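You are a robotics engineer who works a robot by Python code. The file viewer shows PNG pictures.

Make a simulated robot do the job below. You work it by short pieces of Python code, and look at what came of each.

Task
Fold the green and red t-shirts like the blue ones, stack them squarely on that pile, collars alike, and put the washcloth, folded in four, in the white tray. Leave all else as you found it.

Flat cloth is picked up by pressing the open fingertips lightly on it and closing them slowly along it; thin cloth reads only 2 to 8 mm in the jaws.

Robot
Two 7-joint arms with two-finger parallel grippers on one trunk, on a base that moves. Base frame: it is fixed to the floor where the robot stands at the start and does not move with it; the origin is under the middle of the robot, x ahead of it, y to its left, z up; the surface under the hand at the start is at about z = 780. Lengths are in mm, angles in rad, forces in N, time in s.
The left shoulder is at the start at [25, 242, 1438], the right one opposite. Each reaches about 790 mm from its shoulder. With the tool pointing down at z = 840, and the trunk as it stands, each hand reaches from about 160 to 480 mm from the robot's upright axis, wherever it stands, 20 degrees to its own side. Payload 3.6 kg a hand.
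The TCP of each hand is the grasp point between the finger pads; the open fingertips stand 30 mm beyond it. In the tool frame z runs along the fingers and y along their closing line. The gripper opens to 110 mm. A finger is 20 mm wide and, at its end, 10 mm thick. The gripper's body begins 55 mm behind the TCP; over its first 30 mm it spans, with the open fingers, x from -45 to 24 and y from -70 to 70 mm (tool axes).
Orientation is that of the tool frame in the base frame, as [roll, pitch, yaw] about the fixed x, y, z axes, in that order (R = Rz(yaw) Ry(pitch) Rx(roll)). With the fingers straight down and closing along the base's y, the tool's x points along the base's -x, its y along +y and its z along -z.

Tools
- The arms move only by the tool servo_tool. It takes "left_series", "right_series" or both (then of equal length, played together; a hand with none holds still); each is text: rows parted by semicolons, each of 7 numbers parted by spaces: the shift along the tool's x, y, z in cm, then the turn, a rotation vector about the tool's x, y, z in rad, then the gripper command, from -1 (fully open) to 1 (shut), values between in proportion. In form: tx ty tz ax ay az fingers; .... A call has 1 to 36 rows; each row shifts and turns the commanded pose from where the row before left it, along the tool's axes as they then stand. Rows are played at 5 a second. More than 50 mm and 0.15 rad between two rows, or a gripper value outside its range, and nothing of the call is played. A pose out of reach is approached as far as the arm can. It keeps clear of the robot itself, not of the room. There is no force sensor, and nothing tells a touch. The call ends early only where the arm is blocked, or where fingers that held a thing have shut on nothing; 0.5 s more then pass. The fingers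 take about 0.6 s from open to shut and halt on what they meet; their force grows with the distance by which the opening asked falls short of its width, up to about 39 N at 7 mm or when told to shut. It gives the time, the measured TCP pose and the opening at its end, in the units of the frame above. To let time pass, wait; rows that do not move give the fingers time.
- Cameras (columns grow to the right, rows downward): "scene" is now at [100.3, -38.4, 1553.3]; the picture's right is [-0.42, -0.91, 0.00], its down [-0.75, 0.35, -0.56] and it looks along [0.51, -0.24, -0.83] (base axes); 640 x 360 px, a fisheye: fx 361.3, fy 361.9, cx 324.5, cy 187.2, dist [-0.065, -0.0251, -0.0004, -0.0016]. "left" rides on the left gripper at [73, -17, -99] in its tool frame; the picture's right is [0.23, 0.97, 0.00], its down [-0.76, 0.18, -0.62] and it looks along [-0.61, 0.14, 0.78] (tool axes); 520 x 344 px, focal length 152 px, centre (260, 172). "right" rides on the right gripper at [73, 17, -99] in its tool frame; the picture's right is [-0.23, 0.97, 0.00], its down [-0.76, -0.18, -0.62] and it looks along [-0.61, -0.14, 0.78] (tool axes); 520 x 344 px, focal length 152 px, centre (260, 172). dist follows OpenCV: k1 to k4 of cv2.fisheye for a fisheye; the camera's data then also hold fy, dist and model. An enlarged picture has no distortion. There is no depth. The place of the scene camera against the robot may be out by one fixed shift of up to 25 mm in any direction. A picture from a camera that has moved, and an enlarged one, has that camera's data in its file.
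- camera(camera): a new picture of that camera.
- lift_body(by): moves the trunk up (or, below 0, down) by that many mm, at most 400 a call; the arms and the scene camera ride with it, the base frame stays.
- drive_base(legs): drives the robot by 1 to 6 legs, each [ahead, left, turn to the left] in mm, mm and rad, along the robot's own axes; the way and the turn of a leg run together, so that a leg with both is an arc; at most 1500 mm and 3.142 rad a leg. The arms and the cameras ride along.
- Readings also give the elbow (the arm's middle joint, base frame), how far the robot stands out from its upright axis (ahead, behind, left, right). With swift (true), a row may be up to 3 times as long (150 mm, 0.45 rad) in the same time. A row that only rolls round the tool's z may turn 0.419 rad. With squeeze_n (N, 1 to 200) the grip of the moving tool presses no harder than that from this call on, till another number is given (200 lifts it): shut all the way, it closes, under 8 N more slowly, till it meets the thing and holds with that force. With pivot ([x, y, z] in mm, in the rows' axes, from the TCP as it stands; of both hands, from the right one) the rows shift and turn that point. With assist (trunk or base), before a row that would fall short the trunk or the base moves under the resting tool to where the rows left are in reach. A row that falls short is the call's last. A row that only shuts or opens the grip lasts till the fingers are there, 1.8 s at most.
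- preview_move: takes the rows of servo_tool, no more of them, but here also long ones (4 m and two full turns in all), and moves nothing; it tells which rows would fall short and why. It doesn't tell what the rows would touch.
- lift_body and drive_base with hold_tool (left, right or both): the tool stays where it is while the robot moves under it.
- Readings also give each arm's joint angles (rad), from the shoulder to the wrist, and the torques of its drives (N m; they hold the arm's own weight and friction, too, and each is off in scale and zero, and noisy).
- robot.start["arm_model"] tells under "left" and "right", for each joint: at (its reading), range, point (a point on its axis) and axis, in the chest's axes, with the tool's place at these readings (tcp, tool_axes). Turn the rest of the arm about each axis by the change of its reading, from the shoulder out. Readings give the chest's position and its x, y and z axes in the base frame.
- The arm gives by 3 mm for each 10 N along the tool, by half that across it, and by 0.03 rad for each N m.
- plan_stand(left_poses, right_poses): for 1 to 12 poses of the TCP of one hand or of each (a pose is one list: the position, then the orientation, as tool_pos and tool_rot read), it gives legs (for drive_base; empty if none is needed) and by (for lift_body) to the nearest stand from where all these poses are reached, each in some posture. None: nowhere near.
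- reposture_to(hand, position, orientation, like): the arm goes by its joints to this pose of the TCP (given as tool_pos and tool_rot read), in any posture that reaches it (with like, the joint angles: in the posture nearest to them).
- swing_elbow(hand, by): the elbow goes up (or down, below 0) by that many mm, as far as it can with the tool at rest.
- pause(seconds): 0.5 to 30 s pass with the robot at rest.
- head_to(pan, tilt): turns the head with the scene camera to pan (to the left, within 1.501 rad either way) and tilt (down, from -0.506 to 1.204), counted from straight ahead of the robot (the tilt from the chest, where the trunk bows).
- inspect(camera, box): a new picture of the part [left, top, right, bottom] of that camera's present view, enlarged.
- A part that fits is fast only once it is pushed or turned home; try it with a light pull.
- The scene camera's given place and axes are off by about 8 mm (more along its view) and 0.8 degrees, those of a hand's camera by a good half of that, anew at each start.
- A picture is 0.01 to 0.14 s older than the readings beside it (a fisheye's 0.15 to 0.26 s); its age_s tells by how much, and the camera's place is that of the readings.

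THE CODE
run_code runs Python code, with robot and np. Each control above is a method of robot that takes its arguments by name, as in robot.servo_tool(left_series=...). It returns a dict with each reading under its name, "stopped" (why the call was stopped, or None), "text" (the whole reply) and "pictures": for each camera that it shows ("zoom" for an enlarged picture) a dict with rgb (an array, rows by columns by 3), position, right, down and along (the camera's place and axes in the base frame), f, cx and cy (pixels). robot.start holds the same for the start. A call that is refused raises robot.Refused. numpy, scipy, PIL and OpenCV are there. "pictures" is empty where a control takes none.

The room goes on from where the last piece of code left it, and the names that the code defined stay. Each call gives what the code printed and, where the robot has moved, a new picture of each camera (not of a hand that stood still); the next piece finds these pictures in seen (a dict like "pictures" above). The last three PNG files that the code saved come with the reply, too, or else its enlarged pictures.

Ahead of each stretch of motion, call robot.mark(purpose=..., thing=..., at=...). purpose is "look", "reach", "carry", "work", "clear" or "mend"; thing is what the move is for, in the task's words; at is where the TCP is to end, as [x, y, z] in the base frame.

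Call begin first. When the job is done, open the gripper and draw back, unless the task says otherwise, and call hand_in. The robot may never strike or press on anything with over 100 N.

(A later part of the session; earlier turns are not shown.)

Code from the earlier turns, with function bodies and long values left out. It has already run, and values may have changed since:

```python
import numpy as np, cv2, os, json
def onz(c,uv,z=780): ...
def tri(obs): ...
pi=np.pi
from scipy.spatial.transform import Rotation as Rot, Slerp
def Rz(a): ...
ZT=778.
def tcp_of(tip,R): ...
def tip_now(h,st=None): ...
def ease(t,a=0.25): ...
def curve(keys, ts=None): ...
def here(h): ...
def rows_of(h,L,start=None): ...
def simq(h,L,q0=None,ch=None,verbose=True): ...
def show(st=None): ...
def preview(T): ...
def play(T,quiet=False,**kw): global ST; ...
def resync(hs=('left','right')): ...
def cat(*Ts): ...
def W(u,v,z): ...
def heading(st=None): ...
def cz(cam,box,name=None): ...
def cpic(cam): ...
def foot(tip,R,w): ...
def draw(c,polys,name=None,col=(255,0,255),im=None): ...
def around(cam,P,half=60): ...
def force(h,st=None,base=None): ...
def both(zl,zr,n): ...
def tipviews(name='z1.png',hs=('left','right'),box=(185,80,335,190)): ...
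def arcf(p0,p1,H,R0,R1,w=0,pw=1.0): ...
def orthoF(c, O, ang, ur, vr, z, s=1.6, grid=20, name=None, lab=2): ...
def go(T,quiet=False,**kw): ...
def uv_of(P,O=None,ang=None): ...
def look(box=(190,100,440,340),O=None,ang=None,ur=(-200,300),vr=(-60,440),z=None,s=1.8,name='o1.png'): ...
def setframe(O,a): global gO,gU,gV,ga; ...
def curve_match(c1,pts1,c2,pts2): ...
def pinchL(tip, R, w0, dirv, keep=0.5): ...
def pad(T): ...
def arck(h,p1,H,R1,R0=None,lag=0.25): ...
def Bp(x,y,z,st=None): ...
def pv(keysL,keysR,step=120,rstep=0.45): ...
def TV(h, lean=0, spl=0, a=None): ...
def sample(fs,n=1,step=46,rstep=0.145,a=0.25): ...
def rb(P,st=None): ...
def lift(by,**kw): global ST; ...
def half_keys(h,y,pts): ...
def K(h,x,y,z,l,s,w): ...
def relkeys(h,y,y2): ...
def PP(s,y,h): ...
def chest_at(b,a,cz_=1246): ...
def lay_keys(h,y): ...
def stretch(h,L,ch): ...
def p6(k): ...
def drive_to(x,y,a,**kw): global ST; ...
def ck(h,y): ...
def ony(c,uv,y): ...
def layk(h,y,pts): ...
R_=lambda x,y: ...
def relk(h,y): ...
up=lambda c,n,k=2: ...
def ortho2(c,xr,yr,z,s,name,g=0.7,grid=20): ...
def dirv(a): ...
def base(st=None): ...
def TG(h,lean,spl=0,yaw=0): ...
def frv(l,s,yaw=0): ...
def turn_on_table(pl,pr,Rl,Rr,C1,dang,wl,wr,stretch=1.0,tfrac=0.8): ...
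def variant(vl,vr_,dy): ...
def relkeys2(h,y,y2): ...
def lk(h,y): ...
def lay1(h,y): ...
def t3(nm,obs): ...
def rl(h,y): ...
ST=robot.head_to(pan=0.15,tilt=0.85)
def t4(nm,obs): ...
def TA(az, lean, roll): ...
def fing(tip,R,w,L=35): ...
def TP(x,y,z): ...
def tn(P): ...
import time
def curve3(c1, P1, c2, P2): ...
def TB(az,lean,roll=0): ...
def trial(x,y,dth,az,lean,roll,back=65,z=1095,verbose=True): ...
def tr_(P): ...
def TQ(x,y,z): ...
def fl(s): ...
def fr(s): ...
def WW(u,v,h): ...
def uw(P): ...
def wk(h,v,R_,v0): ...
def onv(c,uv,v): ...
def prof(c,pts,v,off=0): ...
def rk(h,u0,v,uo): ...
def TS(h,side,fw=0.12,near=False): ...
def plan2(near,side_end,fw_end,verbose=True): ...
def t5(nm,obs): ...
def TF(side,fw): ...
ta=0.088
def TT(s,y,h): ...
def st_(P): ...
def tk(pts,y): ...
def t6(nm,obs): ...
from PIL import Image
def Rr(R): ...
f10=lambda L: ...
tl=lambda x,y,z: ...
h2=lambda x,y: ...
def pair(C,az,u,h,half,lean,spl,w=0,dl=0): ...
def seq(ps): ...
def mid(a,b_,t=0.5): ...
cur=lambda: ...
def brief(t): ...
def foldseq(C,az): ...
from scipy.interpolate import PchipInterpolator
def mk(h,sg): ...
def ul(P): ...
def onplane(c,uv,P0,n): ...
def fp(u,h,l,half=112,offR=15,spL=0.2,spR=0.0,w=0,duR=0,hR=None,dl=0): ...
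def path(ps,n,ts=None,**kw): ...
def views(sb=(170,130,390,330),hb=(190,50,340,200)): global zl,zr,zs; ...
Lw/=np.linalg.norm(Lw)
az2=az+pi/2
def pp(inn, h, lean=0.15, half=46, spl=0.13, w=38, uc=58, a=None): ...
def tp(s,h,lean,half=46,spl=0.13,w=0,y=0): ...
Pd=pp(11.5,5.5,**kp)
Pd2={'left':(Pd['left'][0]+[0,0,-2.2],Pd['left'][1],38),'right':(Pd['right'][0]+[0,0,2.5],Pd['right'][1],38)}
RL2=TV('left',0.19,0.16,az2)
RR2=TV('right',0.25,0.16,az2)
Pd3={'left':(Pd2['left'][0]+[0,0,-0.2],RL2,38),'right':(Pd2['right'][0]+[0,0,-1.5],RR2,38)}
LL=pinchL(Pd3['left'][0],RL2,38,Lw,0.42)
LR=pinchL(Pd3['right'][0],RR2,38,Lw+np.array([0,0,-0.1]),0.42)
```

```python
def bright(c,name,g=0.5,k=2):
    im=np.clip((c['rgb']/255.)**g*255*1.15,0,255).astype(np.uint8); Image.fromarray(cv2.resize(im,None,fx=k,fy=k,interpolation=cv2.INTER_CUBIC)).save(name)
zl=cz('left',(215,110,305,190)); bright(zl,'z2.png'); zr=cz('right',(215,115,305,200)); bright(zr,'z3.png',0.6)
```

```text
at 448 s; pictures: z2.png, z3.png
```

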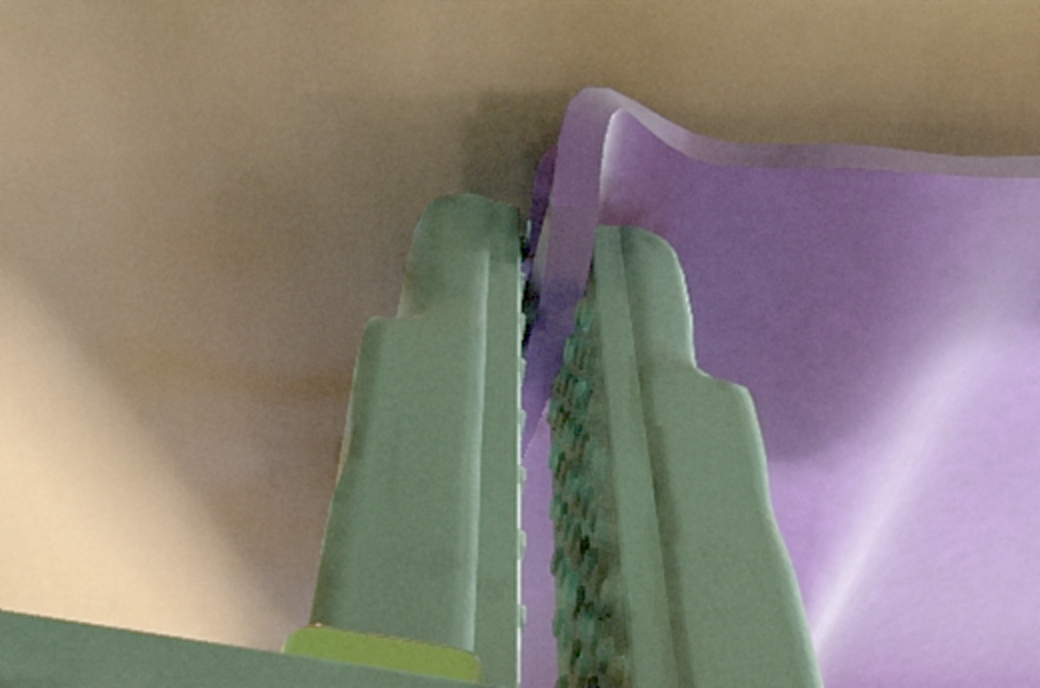

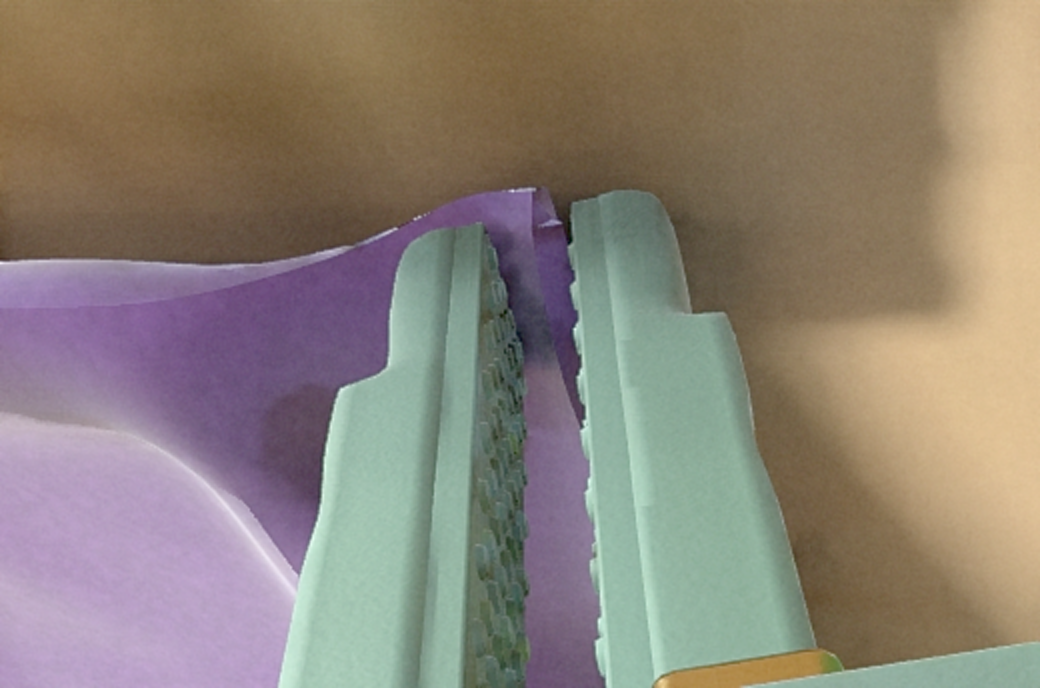

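```python
c0=cur()
P={h:(c0[h][0]+np.array([0,0,48])+12*Lw,TV(h,0.22,0.16,az2),0) for h in c0}
P['right']=(P['right'][0]+[0,0,3],P['right'][1],0)
T=path([c0,P],5)
robot.mark(purpose='work',thing='washcloth',at=[float(x) for x in tcp_of(*P['left'][:2])])
go(T)
zl=cz('left',(190,70,350,200)); bright(zl,'z2.png'); zr=cz('right',(170,80,330,210)); bright(zr,'z3.png',0.6)
```

```text
left tip [ 709.  -306.1  829.8] cmd [ 709.  -306.4  829.1] w 3.7 q [0.454, -0.145, -0.695, 1.581, 0.778, -2.428, 1.318] tq [8.91, -5.77, 0.23, 5.71, -0.37, -0.31, 0.06]
right tip [ 801.4 -312.6  833.7] cmd [ 801.3 -313.2  834. ] w 3.0 q [0.826, -0.3, -0.188, 0.922, 2.602, 2.1, -0.127] tq [10.97, -4.36, 0.46, 5.67, 0.44, 0.06, 0.06]
at 449 s; pictures: scene, right, left, z2.png, z3.png
```

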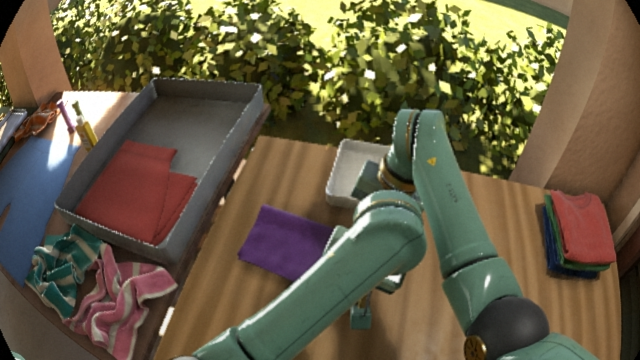

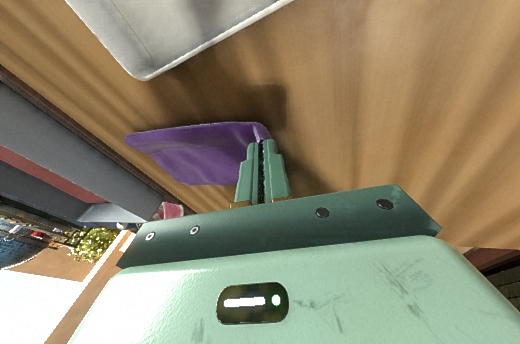

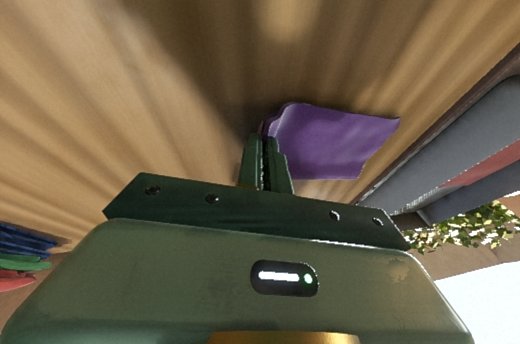

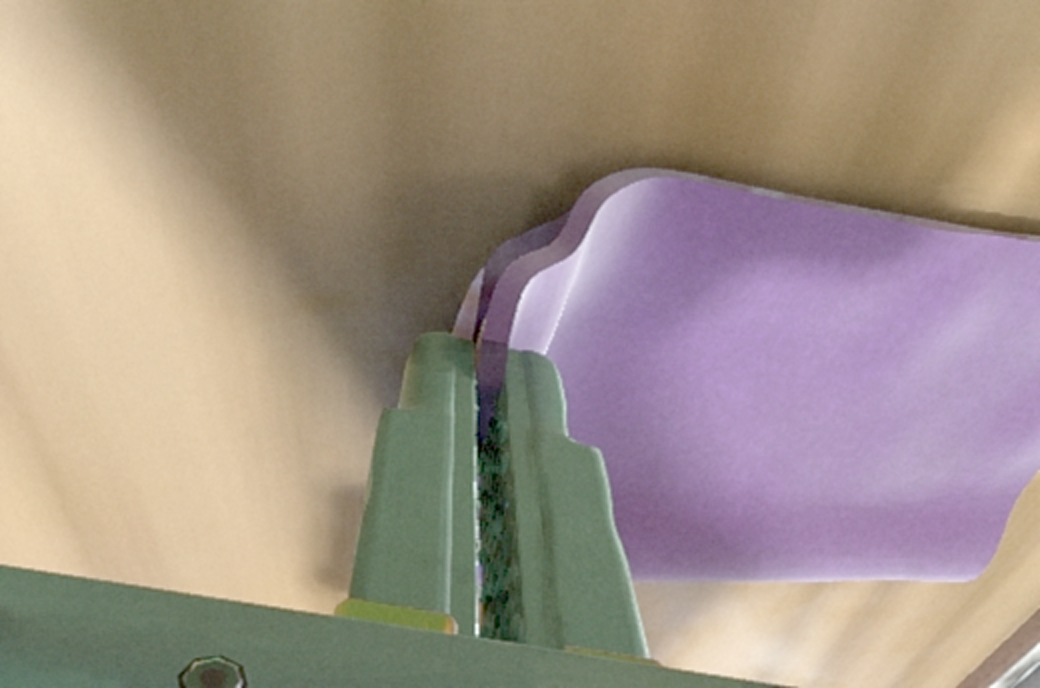

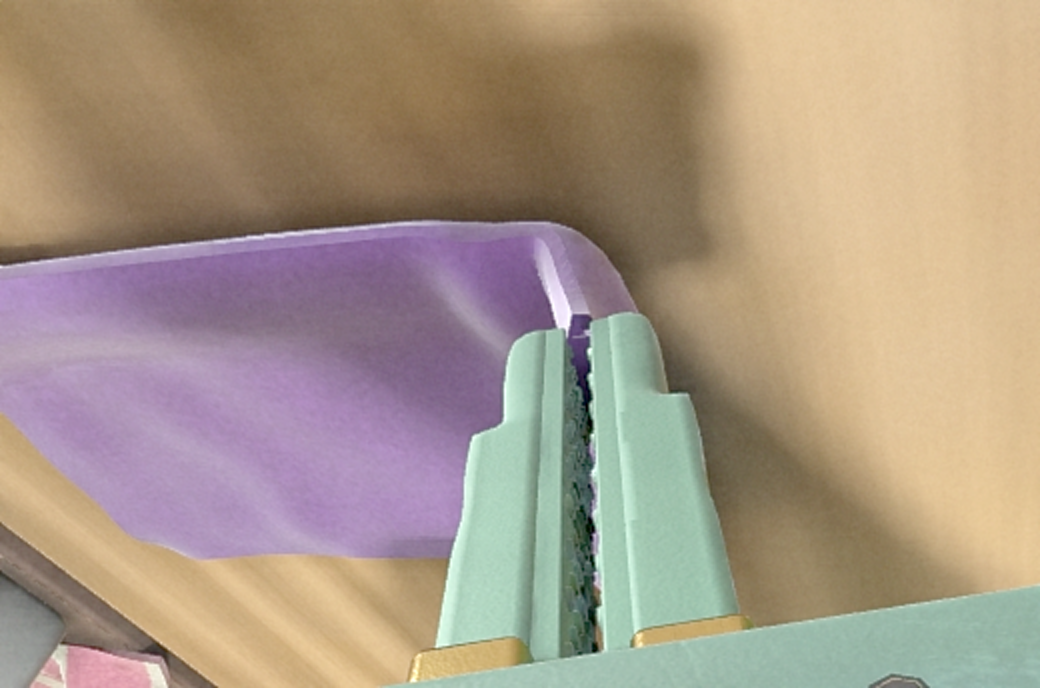

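```python
zl=cz('left',(232,110,292,160)); bright(zl,'z2.png'); zr=cz('right',(230,112,290,165)); bright(zr,'z3.png',0.6)
```

```text
at 449 s; pictures: z2.png, z3.png
```

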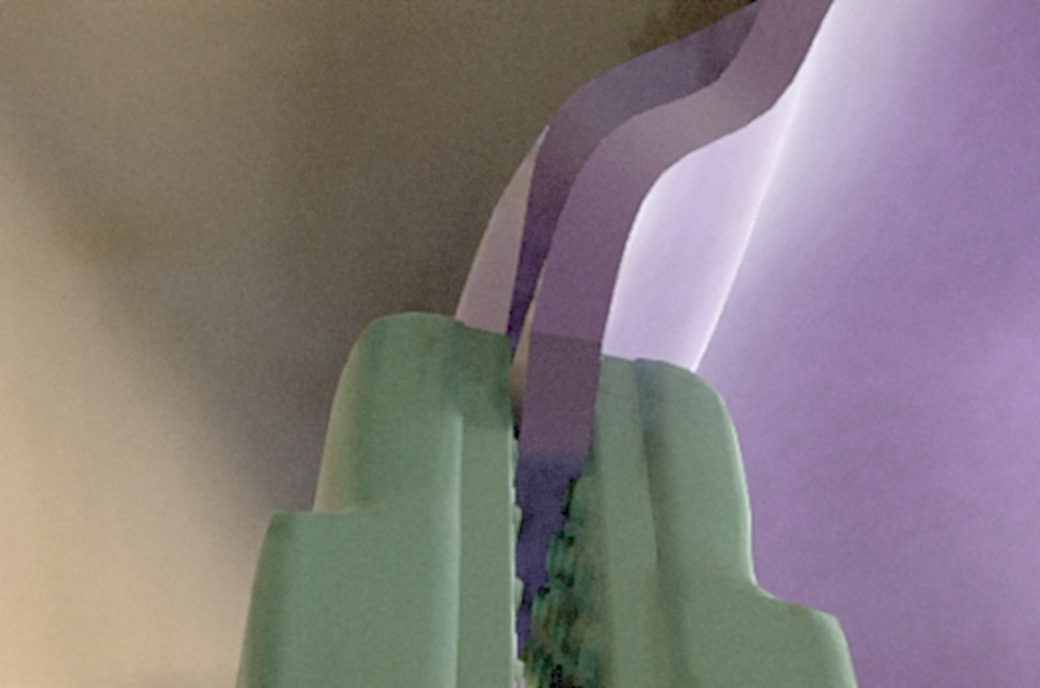

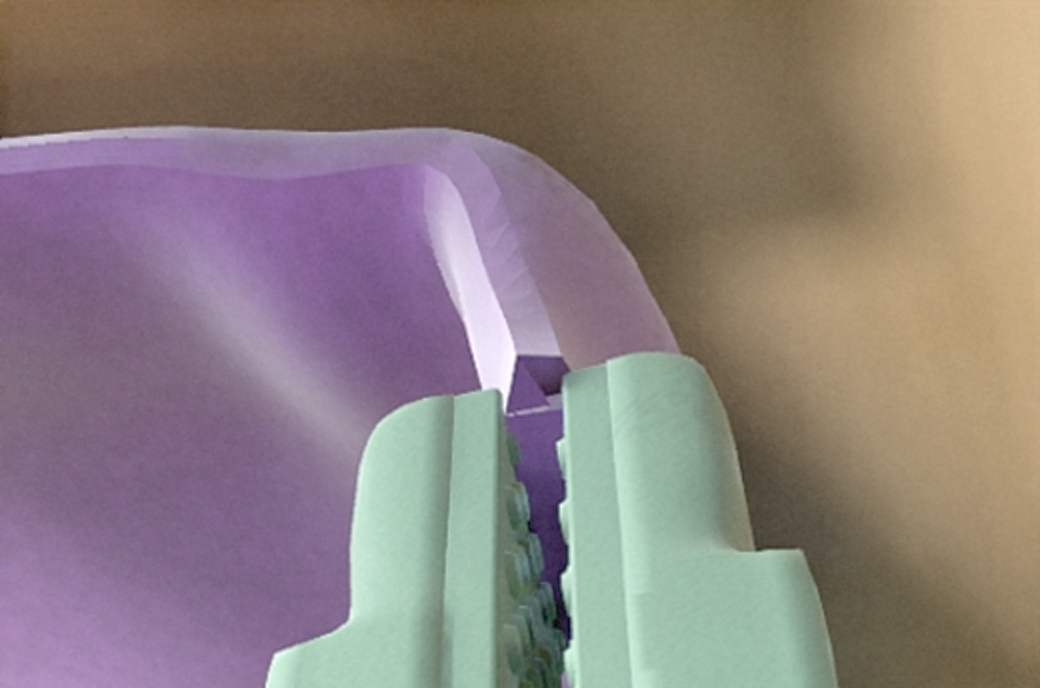

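```python
kq=dict(half=46.3,spl=0.16,w=0)
K1=pp(66,130,lean=0.25,uc=57,a=az2-0.1,**kq); K2=pp(85,215,lean=0.25,uc=57,a=az2-0.5,**kq)
K3=pair(Bp(520,35,0),az2-1.0,0,282,46.3,0.35,0.15); K4=tp(-25,300,0.5,half=46.3); K5=tp(10,300,0.55,half=46.3)
for k in (K1,K2,K3,K4,K5): print(rb(k['left'][0]),rb(k['right'][0]))
T=path([cur(),K1,K2,K3,K4,K5],26,a=0.3)
print(len(T['left']),preview(T))
```

```text
[443.4  59.1] [530.6  28. ]
[457.5  93.3] [525.7  30.7]
[505.1  78.8] [534.9  -8.8]
[591.4  52.5] [583.9 -39.8]
[626.3  49.6] [618.8 -42.7]
26 every row is in reach
at 449 s; pictures: scene
```

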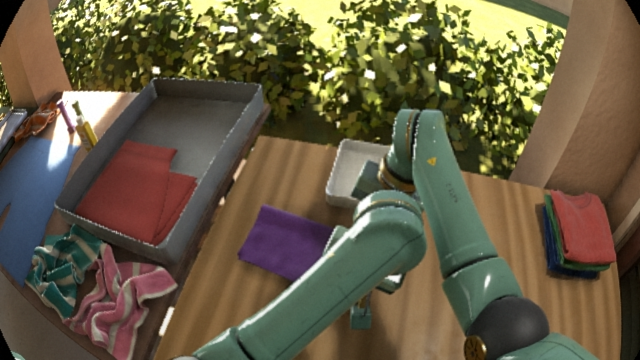

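```python
def rigid(keys,n,ts=None,a=0.3,dec=0.5):
    # keys: (centre xyz, az, half, lean, spl, w); the first is fitted to the present commands
    A=np.array([np.r_[k[0],k[1:]] for k in keys],float)
    if ts is None:
        d=np.maximum(np.linalg.norm(np.diff(A[:,:3],axis=0),axis=1),np.maximum(np.abs(np.diff(A[:,3]))*170,np.abs(np.diff(A[:,5]))*170))+1e-3; ts=np.r_[0,np.cumsum(d)]
    ts=np.array(ts,float)/ts[-1]; f=PchipInterpolator(ts,A)
    def at(s):
        v=f(min(max(s,0),1)); return pair(v[:2],v[3],0,v[2]-ZT,v[4],v[5],v[6],max(float(v[7]),0))
    p0=at(0); c0=cur(); off={h:(c0[h][0]-p0[h][0],Rot.from_matrix(c0[h][1]@p0[h][1].T).as_rotvec()) for h in c0}
    def mk(h):
        def g(s):
            t,R,w=at(s)[h]; k=max(0,1-s/dec); return (t+k*off[h][0],Rot.from_rotvec(k*off[h][1]).as_matrix()@R,w)
        return g
    return sample({h:mk(h) for h in c0},n=n,a=a)
def key_now(lean,spl,w=0):
    c=cur(); d=c['left'][0]-c['right'][0]
    return ((c['left'][0]+c['right'][0])/2,np.arctan2(d[1],d[0])-pi/2,np.hypot(*d[:2])/2,lean,spl,w)
cen=lambda k:(k['left'][0]+k['right'][0])/2
k0=key_now(0.22,0.16); print(k0,az2)
ks=[k0,(cen(K1),az2-0.1,46.3,.25,.16,0),(cen(K2),az2-0.5,46.3,.25,.16,0),(cen(K3),az2-1.0,46.3,.35,.15,0),(TT(-35,0,298),ta,46.3,.48,.13,0)]
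T=rigid(ks,24)
robot.mark(purpose='carry',thing='washcloth',at=[float(x) for x in tcp_of(*T['left'][-1][:2])])
if go(T): time.sleep(2.5)
```

```text
(array([ 755.139, -309.801,  831.544]), 1.4975366380206334, 46.3, 0.22, 0.16, 0) 1.4975366380206336
left tip [ 849.4 -255.9 1076.3] cmd [ 848.6 -257.  1076. ] w 3.7 q [1.278, 0.295, -0.939, 1.628, 1.545, -2.079, 0.033] tq [15.09, 0.7, 5.78, 2.85, -0.38, -0.07, -0.02]
right tip [ 856.7 -348.9 1076.2] cmd [ 856.7 -349.2 1076. ] w 3.0 q [0.939, -0.208, -0.38, 1.635, 2.068, 2.655, 0.977] tq [10.54, -3.35, 1.52, 5.04, -0.2, -0.25, 0.0]
at 455 s; pictures: scene, right, left
```

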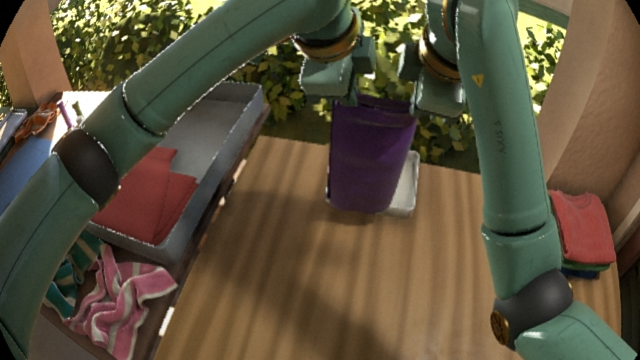

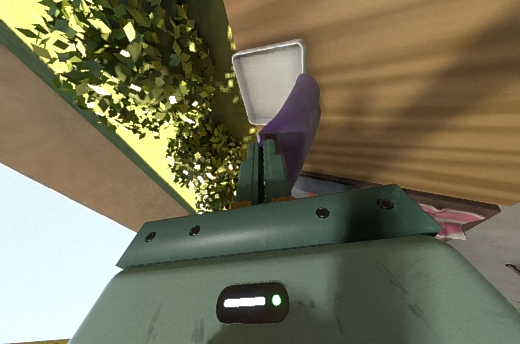

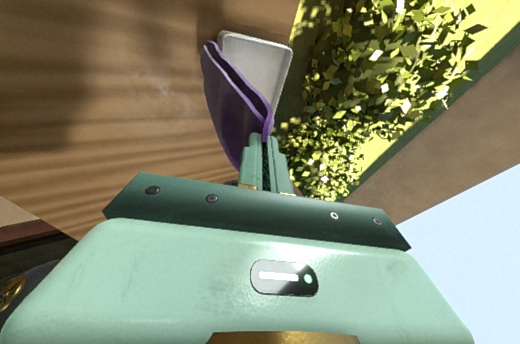

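```python
views((270,60,470,260),(170,50,370,200))
```

```text
at 457 s; pictures: z1.png, z2.png, z3.png
```

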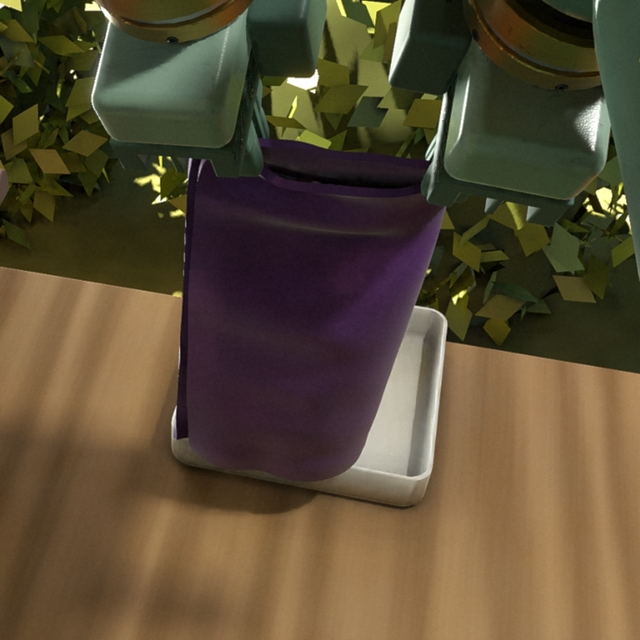

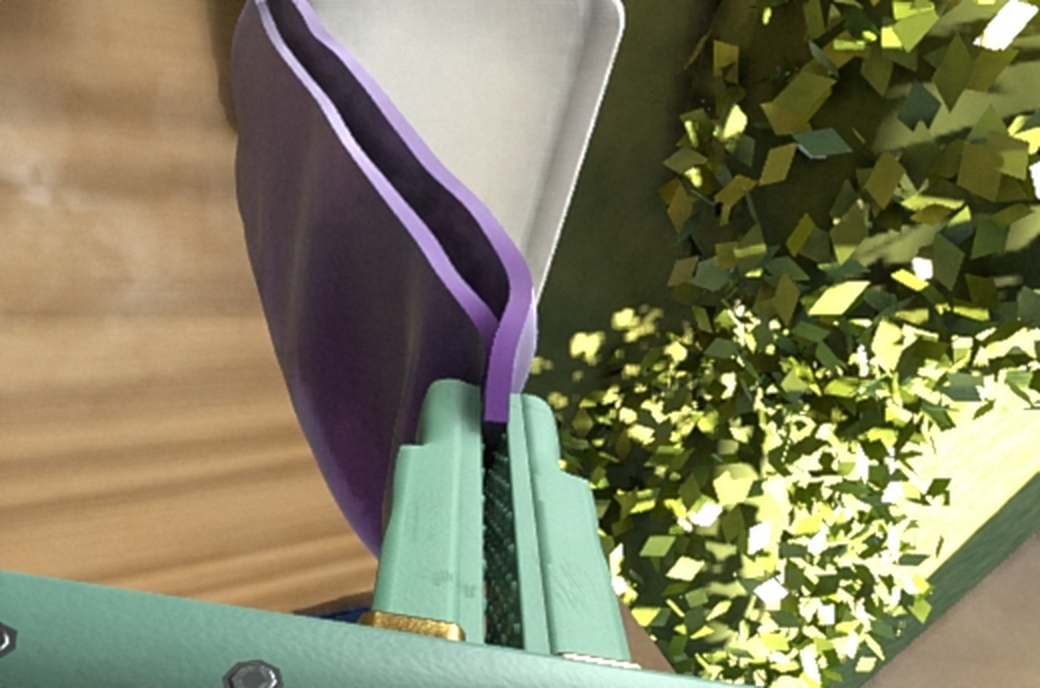

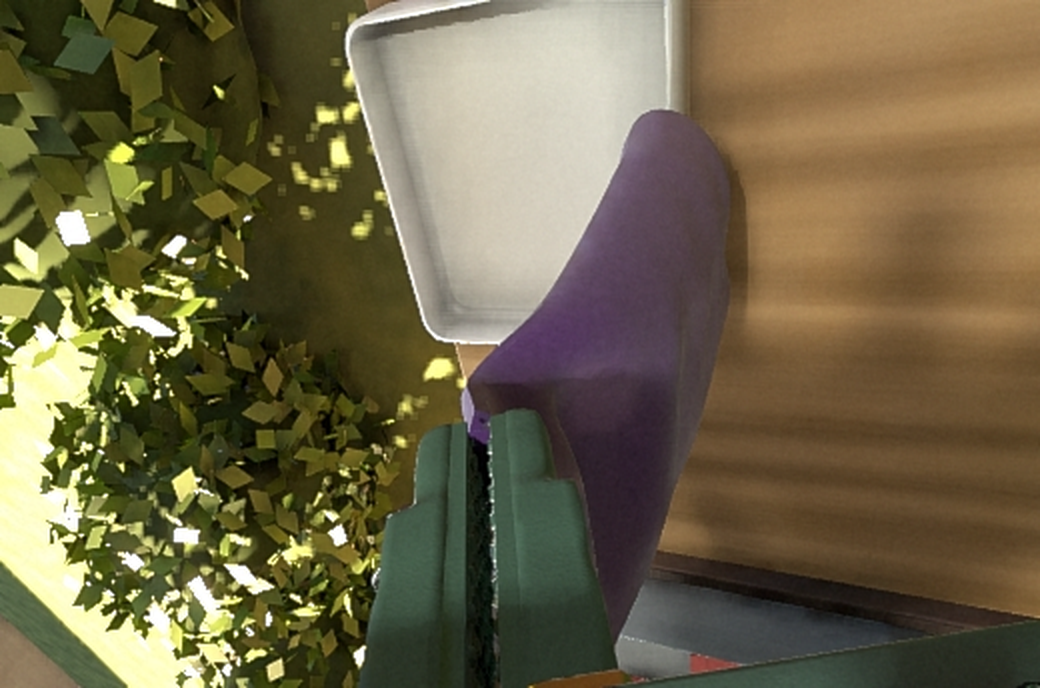

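```python
zl=cz('left',(180,15,310,100)); bright(zl,'z2.png',0.8); zr=cz('right',(225,25,335,135)); bright(zr,'z3.png',0.8); zs=cz('scene',(315,135,430,235)); bright(zs,'z1.png',0.7,1.5)
```

```text
at 457 s; pictures: z2.png, z3.png, z1.png
```

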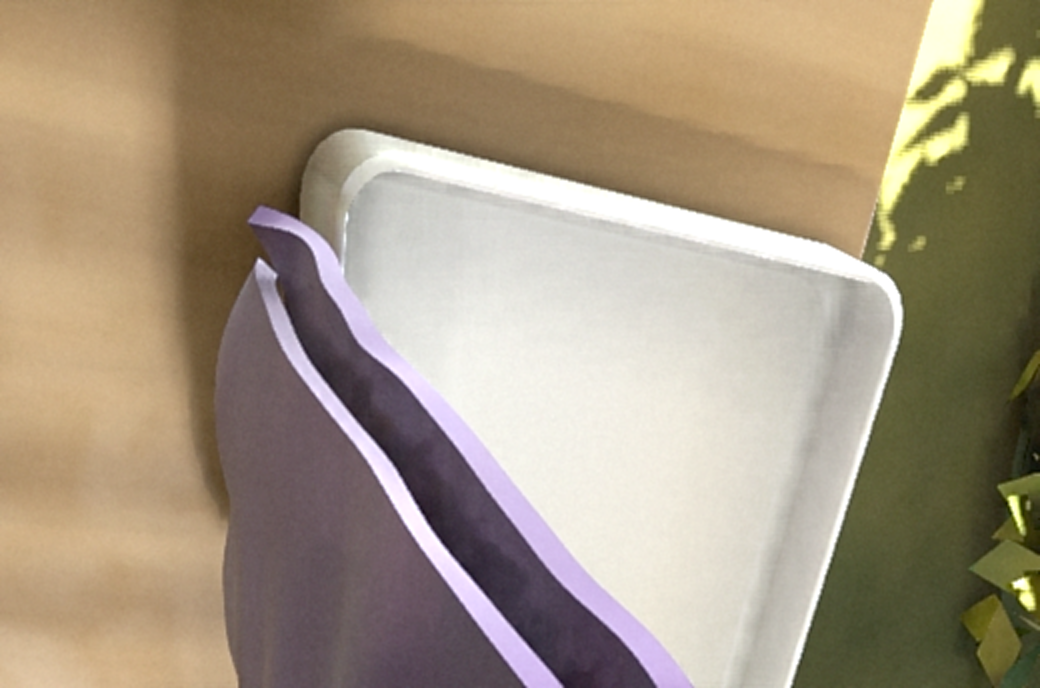

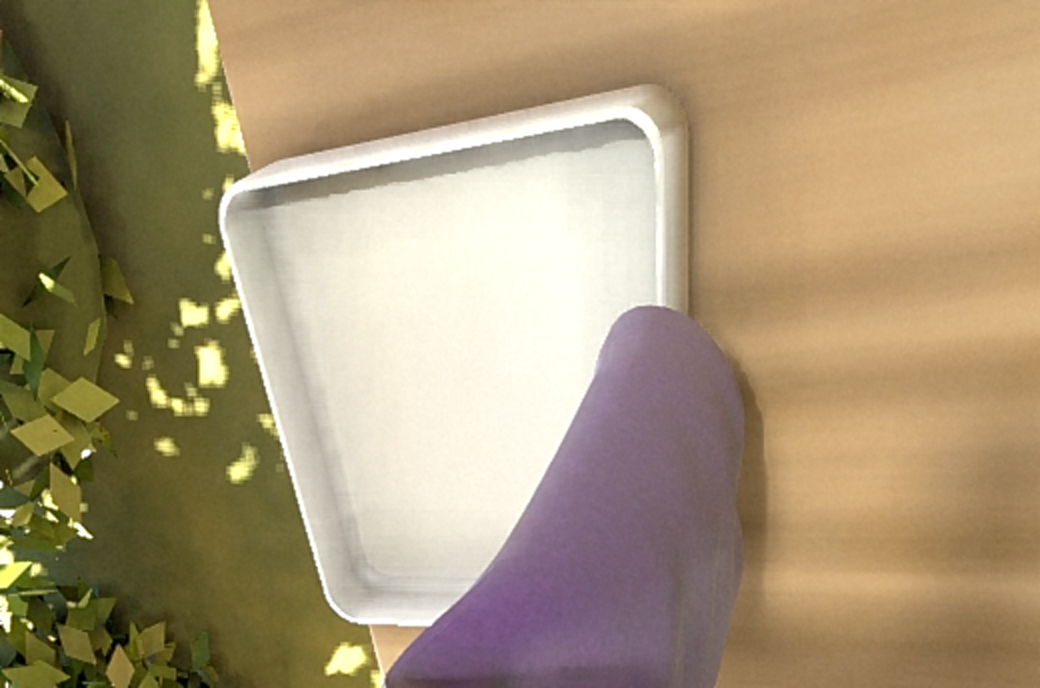

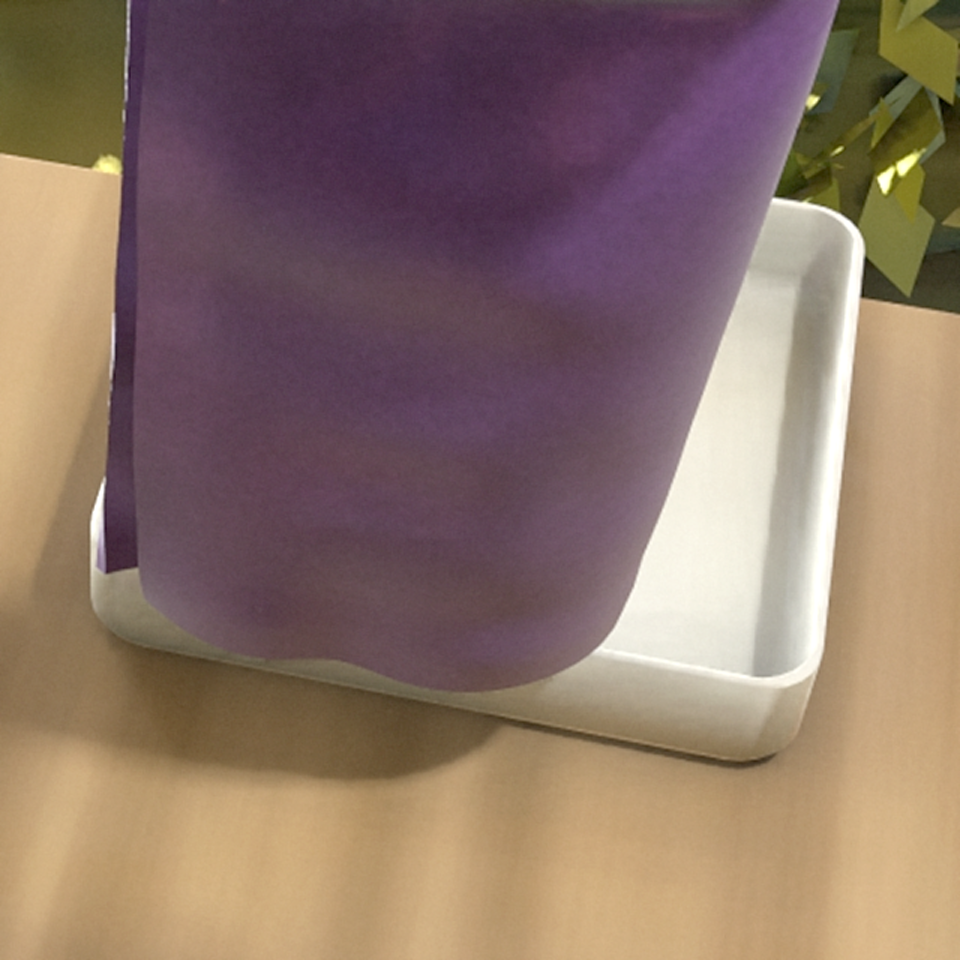

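```python
h15=lambda x,y:(x/1.5,y/1.5)
for nm,a,b_ in(('far layer corner',(105,573),(252,222)),('near layer corner',(141,590),(258,262))):
    P,r=tri([(zs,h15(*a)),(zl,h2(*b_))]); print(nm,st_(P),np.round(r,1)); hb=P[2]
print('bottom outline scene',[tuple(st_(onz(zs,h15(*p),hb))[:2]) for p in[(160,615),(250,657),(340,660),(460,692),(560,672),(615,625)]])
print('bottom outline right',[tuple(st_(onz(zr,h2(*p),hb))[:2]) for p in[(600,365),(625,315),(660,306),(710,335),(743,410),(742,550)]])
print('tray rim scene',[tuple(st_(onz(zs,h15(*p),ZT+35))[:2]) for p in[(620,652),(740,675),(815,640),(845,260),(800,205),(97,520)]])
print('tray rim right',[tuple(st_(onz(zr,h2(*p),ZT+35))[:2]) for p in[(655,160),(656,300),(600,122),(260,185),(235,240),(325,570),(400,620)]])
print('tray rim left',[tuple(st_(onz(zl,h2(*p),ZT+35))[:2]) for p in[(347,250),(420,175),(840,278),(890,330),(795,680)]])
for h in('left','right'): print(h,st_(tip_now(h,ST)))
```

```text
far layer corner [-23.1  79.5  58. ] [1.6 1.6]
near layer corner [-20.   71.5  50.3] [1.7 1.7]
bottom outline scene [(-27.3, 67.0), (-34.7, 44.1), (-31.0, 23.8), (-33.9, -4.5), (-23.0, -26.0), (-6.5, -36.8)]
bottom outline right [(16.1, -18.0), (6.6, -32.3), (-4.8, -33.7), (-20.4, -23.9), (-31.2, -0.6), (-32.3, 48.2)]
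tray rim scene [(-1.9, -39.5), (-2.4, -67.8), (12.1, -84.3), (143.5, -83.5), (162.2, -70.4), (10.2, 90.7)]
tray rim right [(-0.1, -68.7), (0.8, -31.2), (16.2, -80.4), (142.5, -82.5), (160.1, -67.8), (163.4, 66.6), (128.7, 92.0)]
tray rim left [(5.4, 72.5), (21.9, 88.9), (144.7, 87.0), (166.7, 77.8), (171.2, -23.9)]
left [-34.   47.3 298.3]
right [-35.  -46.  298.2]
at 457 s; pictures: none, as the robot has not moved
```

```python
ks=[key_now(.48,.13),(TT(2,-8,297),ta-0.03,46.3,.5,.13,0),(TT(12,-9,285),ta-0.06,46.3,.5,.13,0),(TT(9,-9,268),ta-0.09,46.3,.5,.13,0),(TT(-8,-9,256),ta-0.1,46.3,.5,.13,0)]
T=rigid(ks,16,ts=[0,5,8,11,15])
robot.mark(purpose='carry',thing='washcloth',at=[float(x) for x in tcp_of(*T['left'][-1][:2])])
if go(T): time.sleep(1.0)
```

```text
left tip [ 881.3 -262.7 1034.1] cmd [ 880.9 -263.4 1034. ] w 3.7 q [1.199, 0.239, -0.909, 1.471, 1.367, -1.869, -0.284] tq [16.24, -0.15, 5.53, 3.18, -0.27, 0.03, -0.12]
right tip [ 879.8 -355.6 1034.3] cmd [ 879.8 -356.  1034. ] w 3.0 q [0.867, -0.216, -0.361, 1.557, 2.192, 2.353, 1.236] tq [10.31, -2.63, 0.83, 6.02, -0.38, -0.17, -0.01]
at 460 s; pictures: scene, right, left
```

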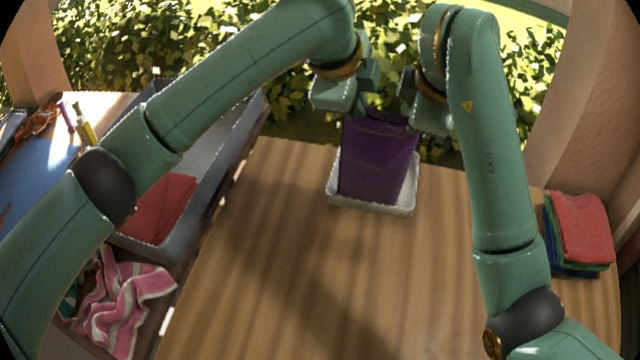

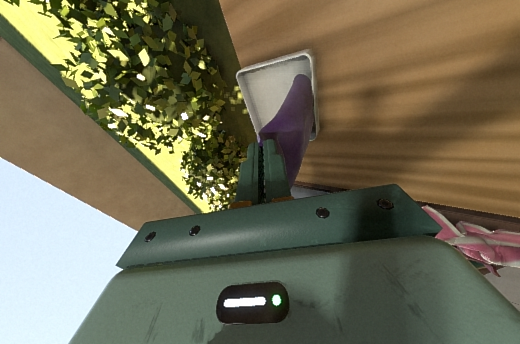

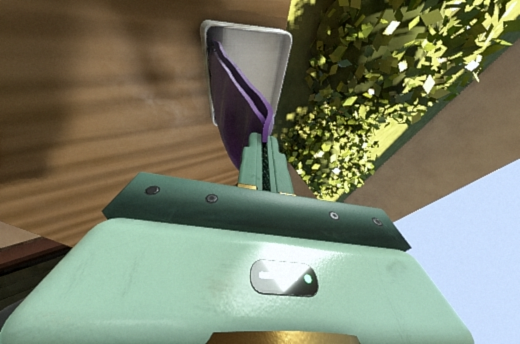

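```python
def v3(lb=(170,10,330,130),rb_=(215,20,345,150),sb=(315,125,430,235)):
    global zs,zl,zr
    zl=cz('left',lb); bright(zl,'z2.png',0.8); zr=cz('right',rb_); bright(zr,'z3.png',0.8); zs=cz('scene',sb); bright(zs,'z1.png',0.7,1.5)
v3()
```

```text
at 461 s; pictures: z2.png, z3.png, z1.png
```

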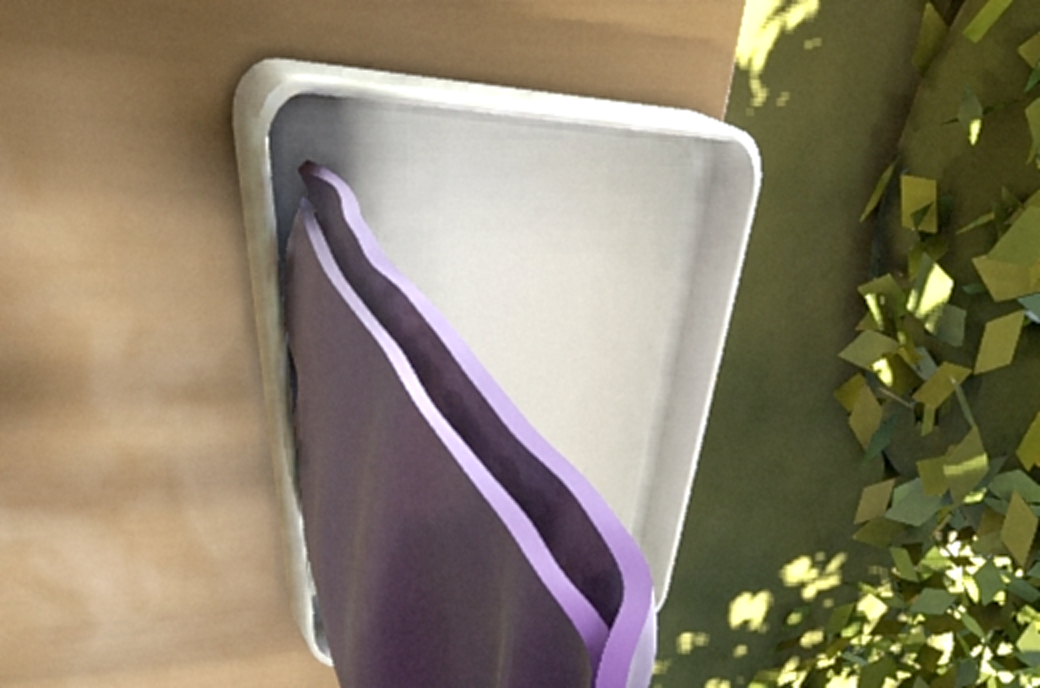

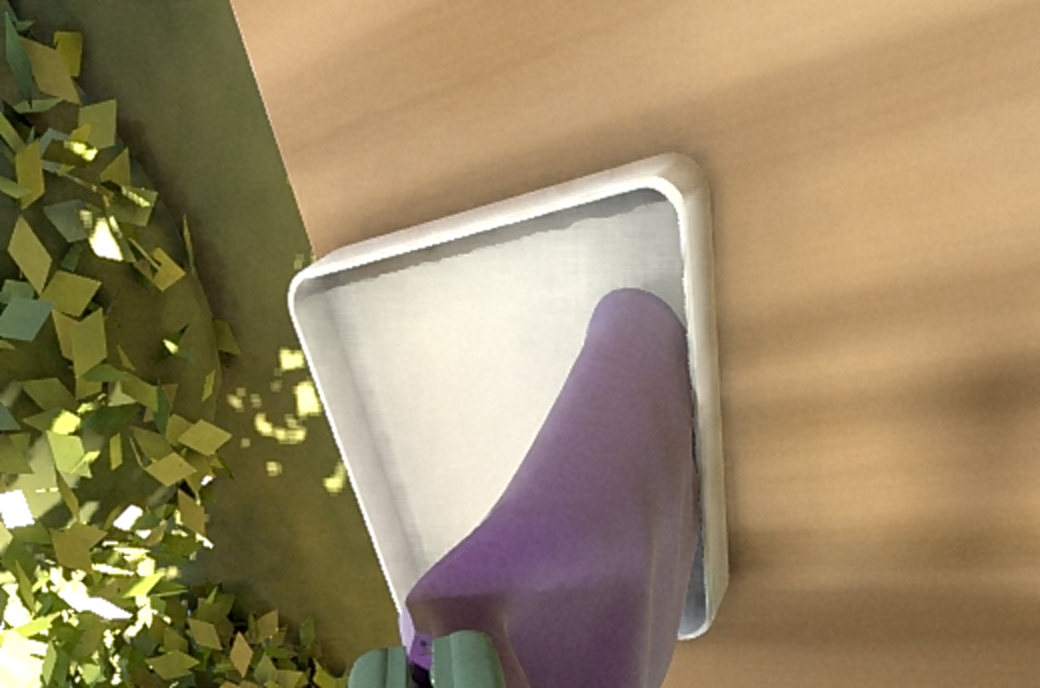

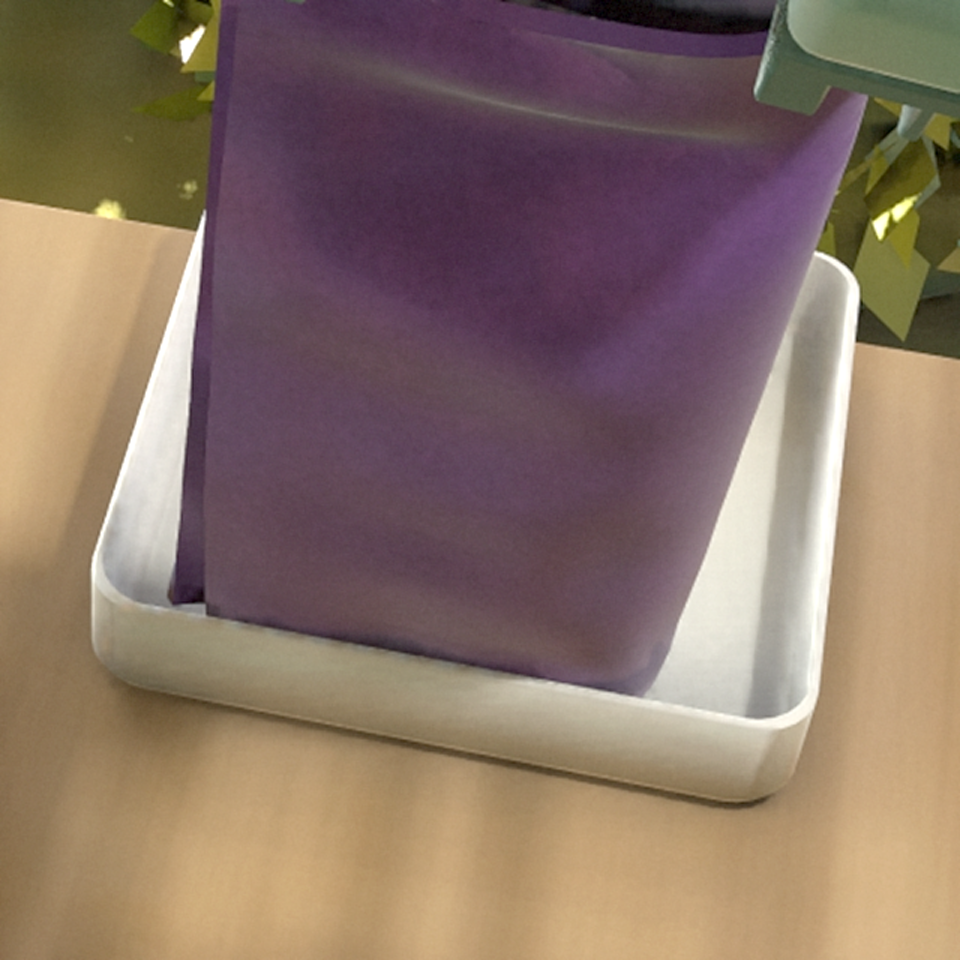

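```python
ks=[key_now(.5,.13),(TT(-3,-9,245),ta-0.1,46.3,.5,.13,0),(TT(22,-8,229),ta-0.08,46.3,.55,.13,0),(TT(55,-6,202),ta-0.04,46.3,.62,.13,0),(TT(82,-5,172),ta,46.3,.7,.13,0)]
T=rigid(ks,13)
robot.mark(purpose='work',thing='washcloth',at=[float(x) for x in tcp_of(*T['left'][-1][:2])])
if go(T): v3((110,0,330,160),(215,30,385,180))
```

```text
left tip [ 966.1 -250.7  949.7] cmd [ 965.6 -251.7  950. ] w 3.3 q [1.131, 0.126, -0.977, 1.079, 0.876, -1.262, -0.555] tq [16.64, -0.2, 4.68, 4.53, -0.3, 0.29, 0.01]
right tip [ 973.6 -343.1  950.8] cmd [ 973.7 -343.9  950. ] w 3.0 q [0.843, -0.267, -0.19, 1.154, 2.532, 1.456, 1.484] tq [11.56, -3.8, -0.73, 7.33, -0.21, -0.49, 0.03]
at 465 s; pictures: scene, right, left, z2.png, z3.png, z1.png
```

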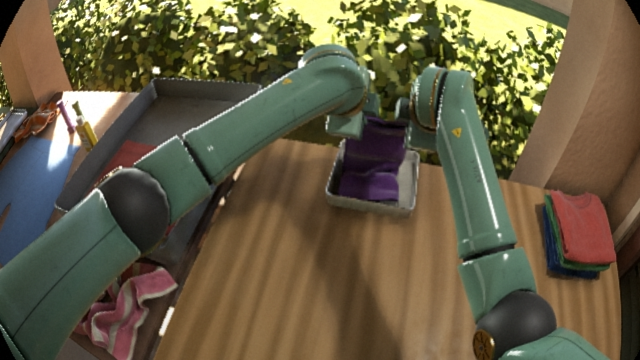

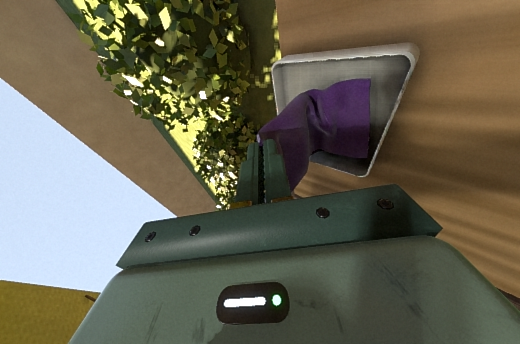

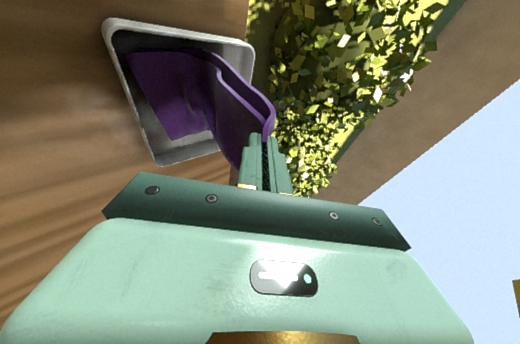

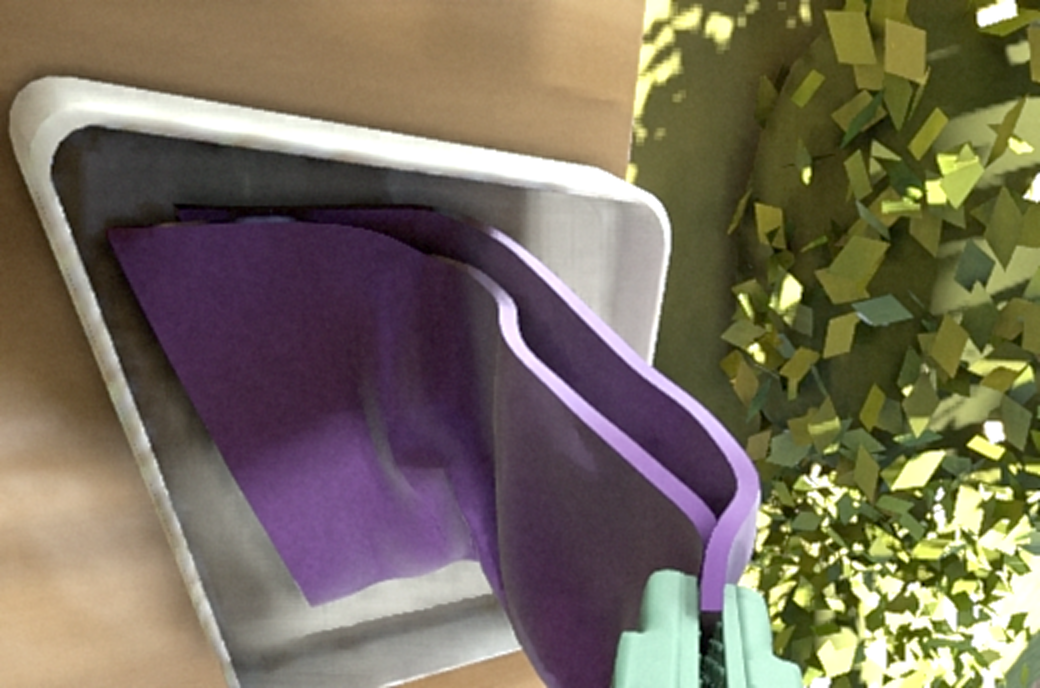

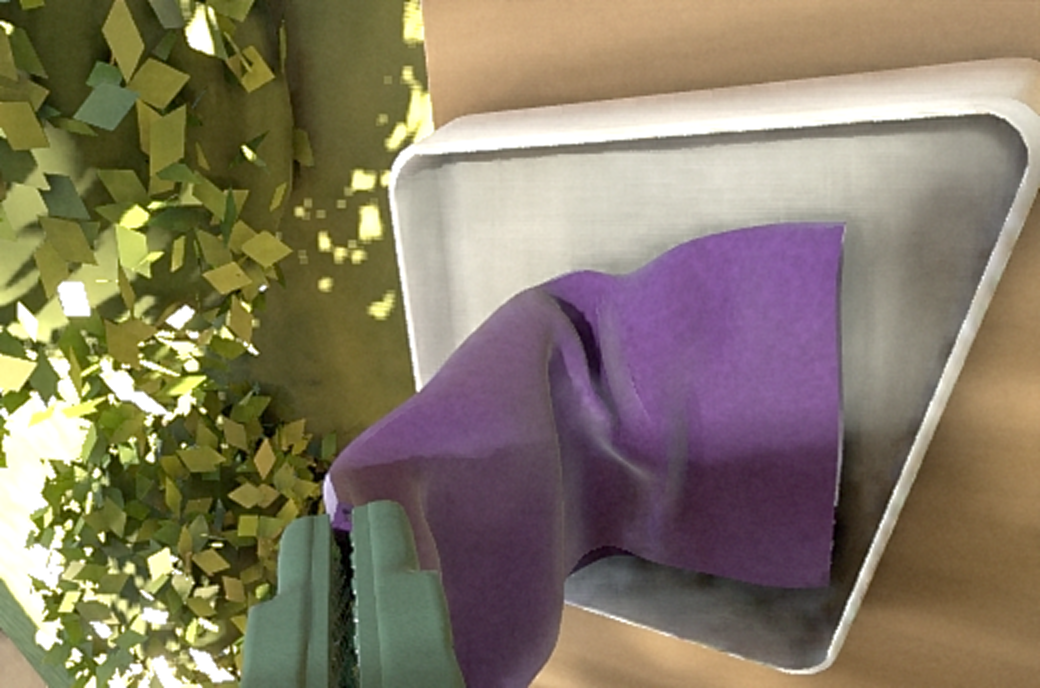

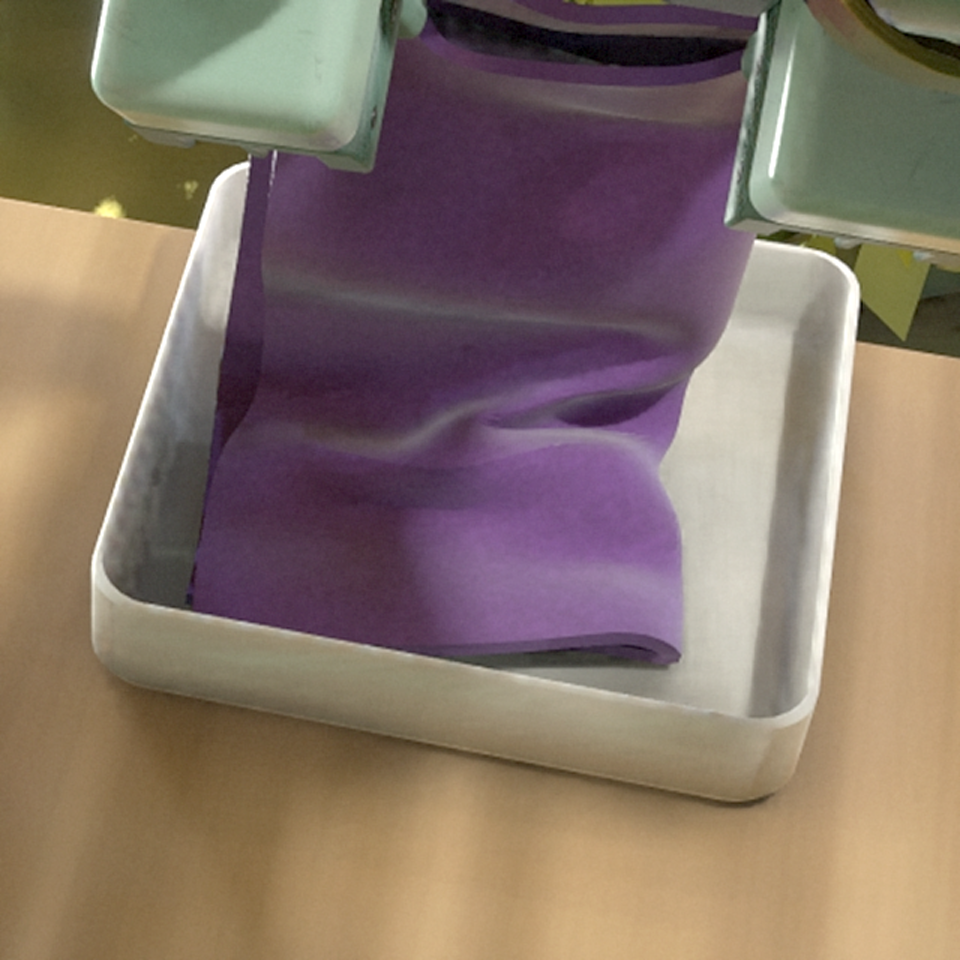

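```python
for nm,obs in(('fold corner',[(zs,h15(679,655)),(zr,h2(846,224)),(zl,h2(312,604))]),('upper open corner',[(zl,h2(110,230)),(zr,h2(829,587))])):
    P,r=tri(obs); print(nm,st_(P),np.round(r,1))
print('lower open corner',st_(onz(zl,h2(176,206),ZT+7)),'lower edge',st_(onz(zl,h2(430,208),ZT+7)))
print('fold edge',[tuple(st_(onz(zr,h2(*p),ZT+10))[:2]) for p in[(846,224),(740,228),(640,268),(585,271)]])
```

```text
fold corner [ 35.5 -53.7   9.7] [1.3 1.5 2.1]
upper open corner [11.8 67.  12.7] [1.9 1.9]
lower open corner [29.8 71.8  7. ] lower edge [96.6 76.8  7. ]
fold edge [(34.3, -52.9), (60.4, -52.3), (88.4, -40.8), (107.0, -39.5)]
at 465 s; pictures: none, as the robot has not moved
```

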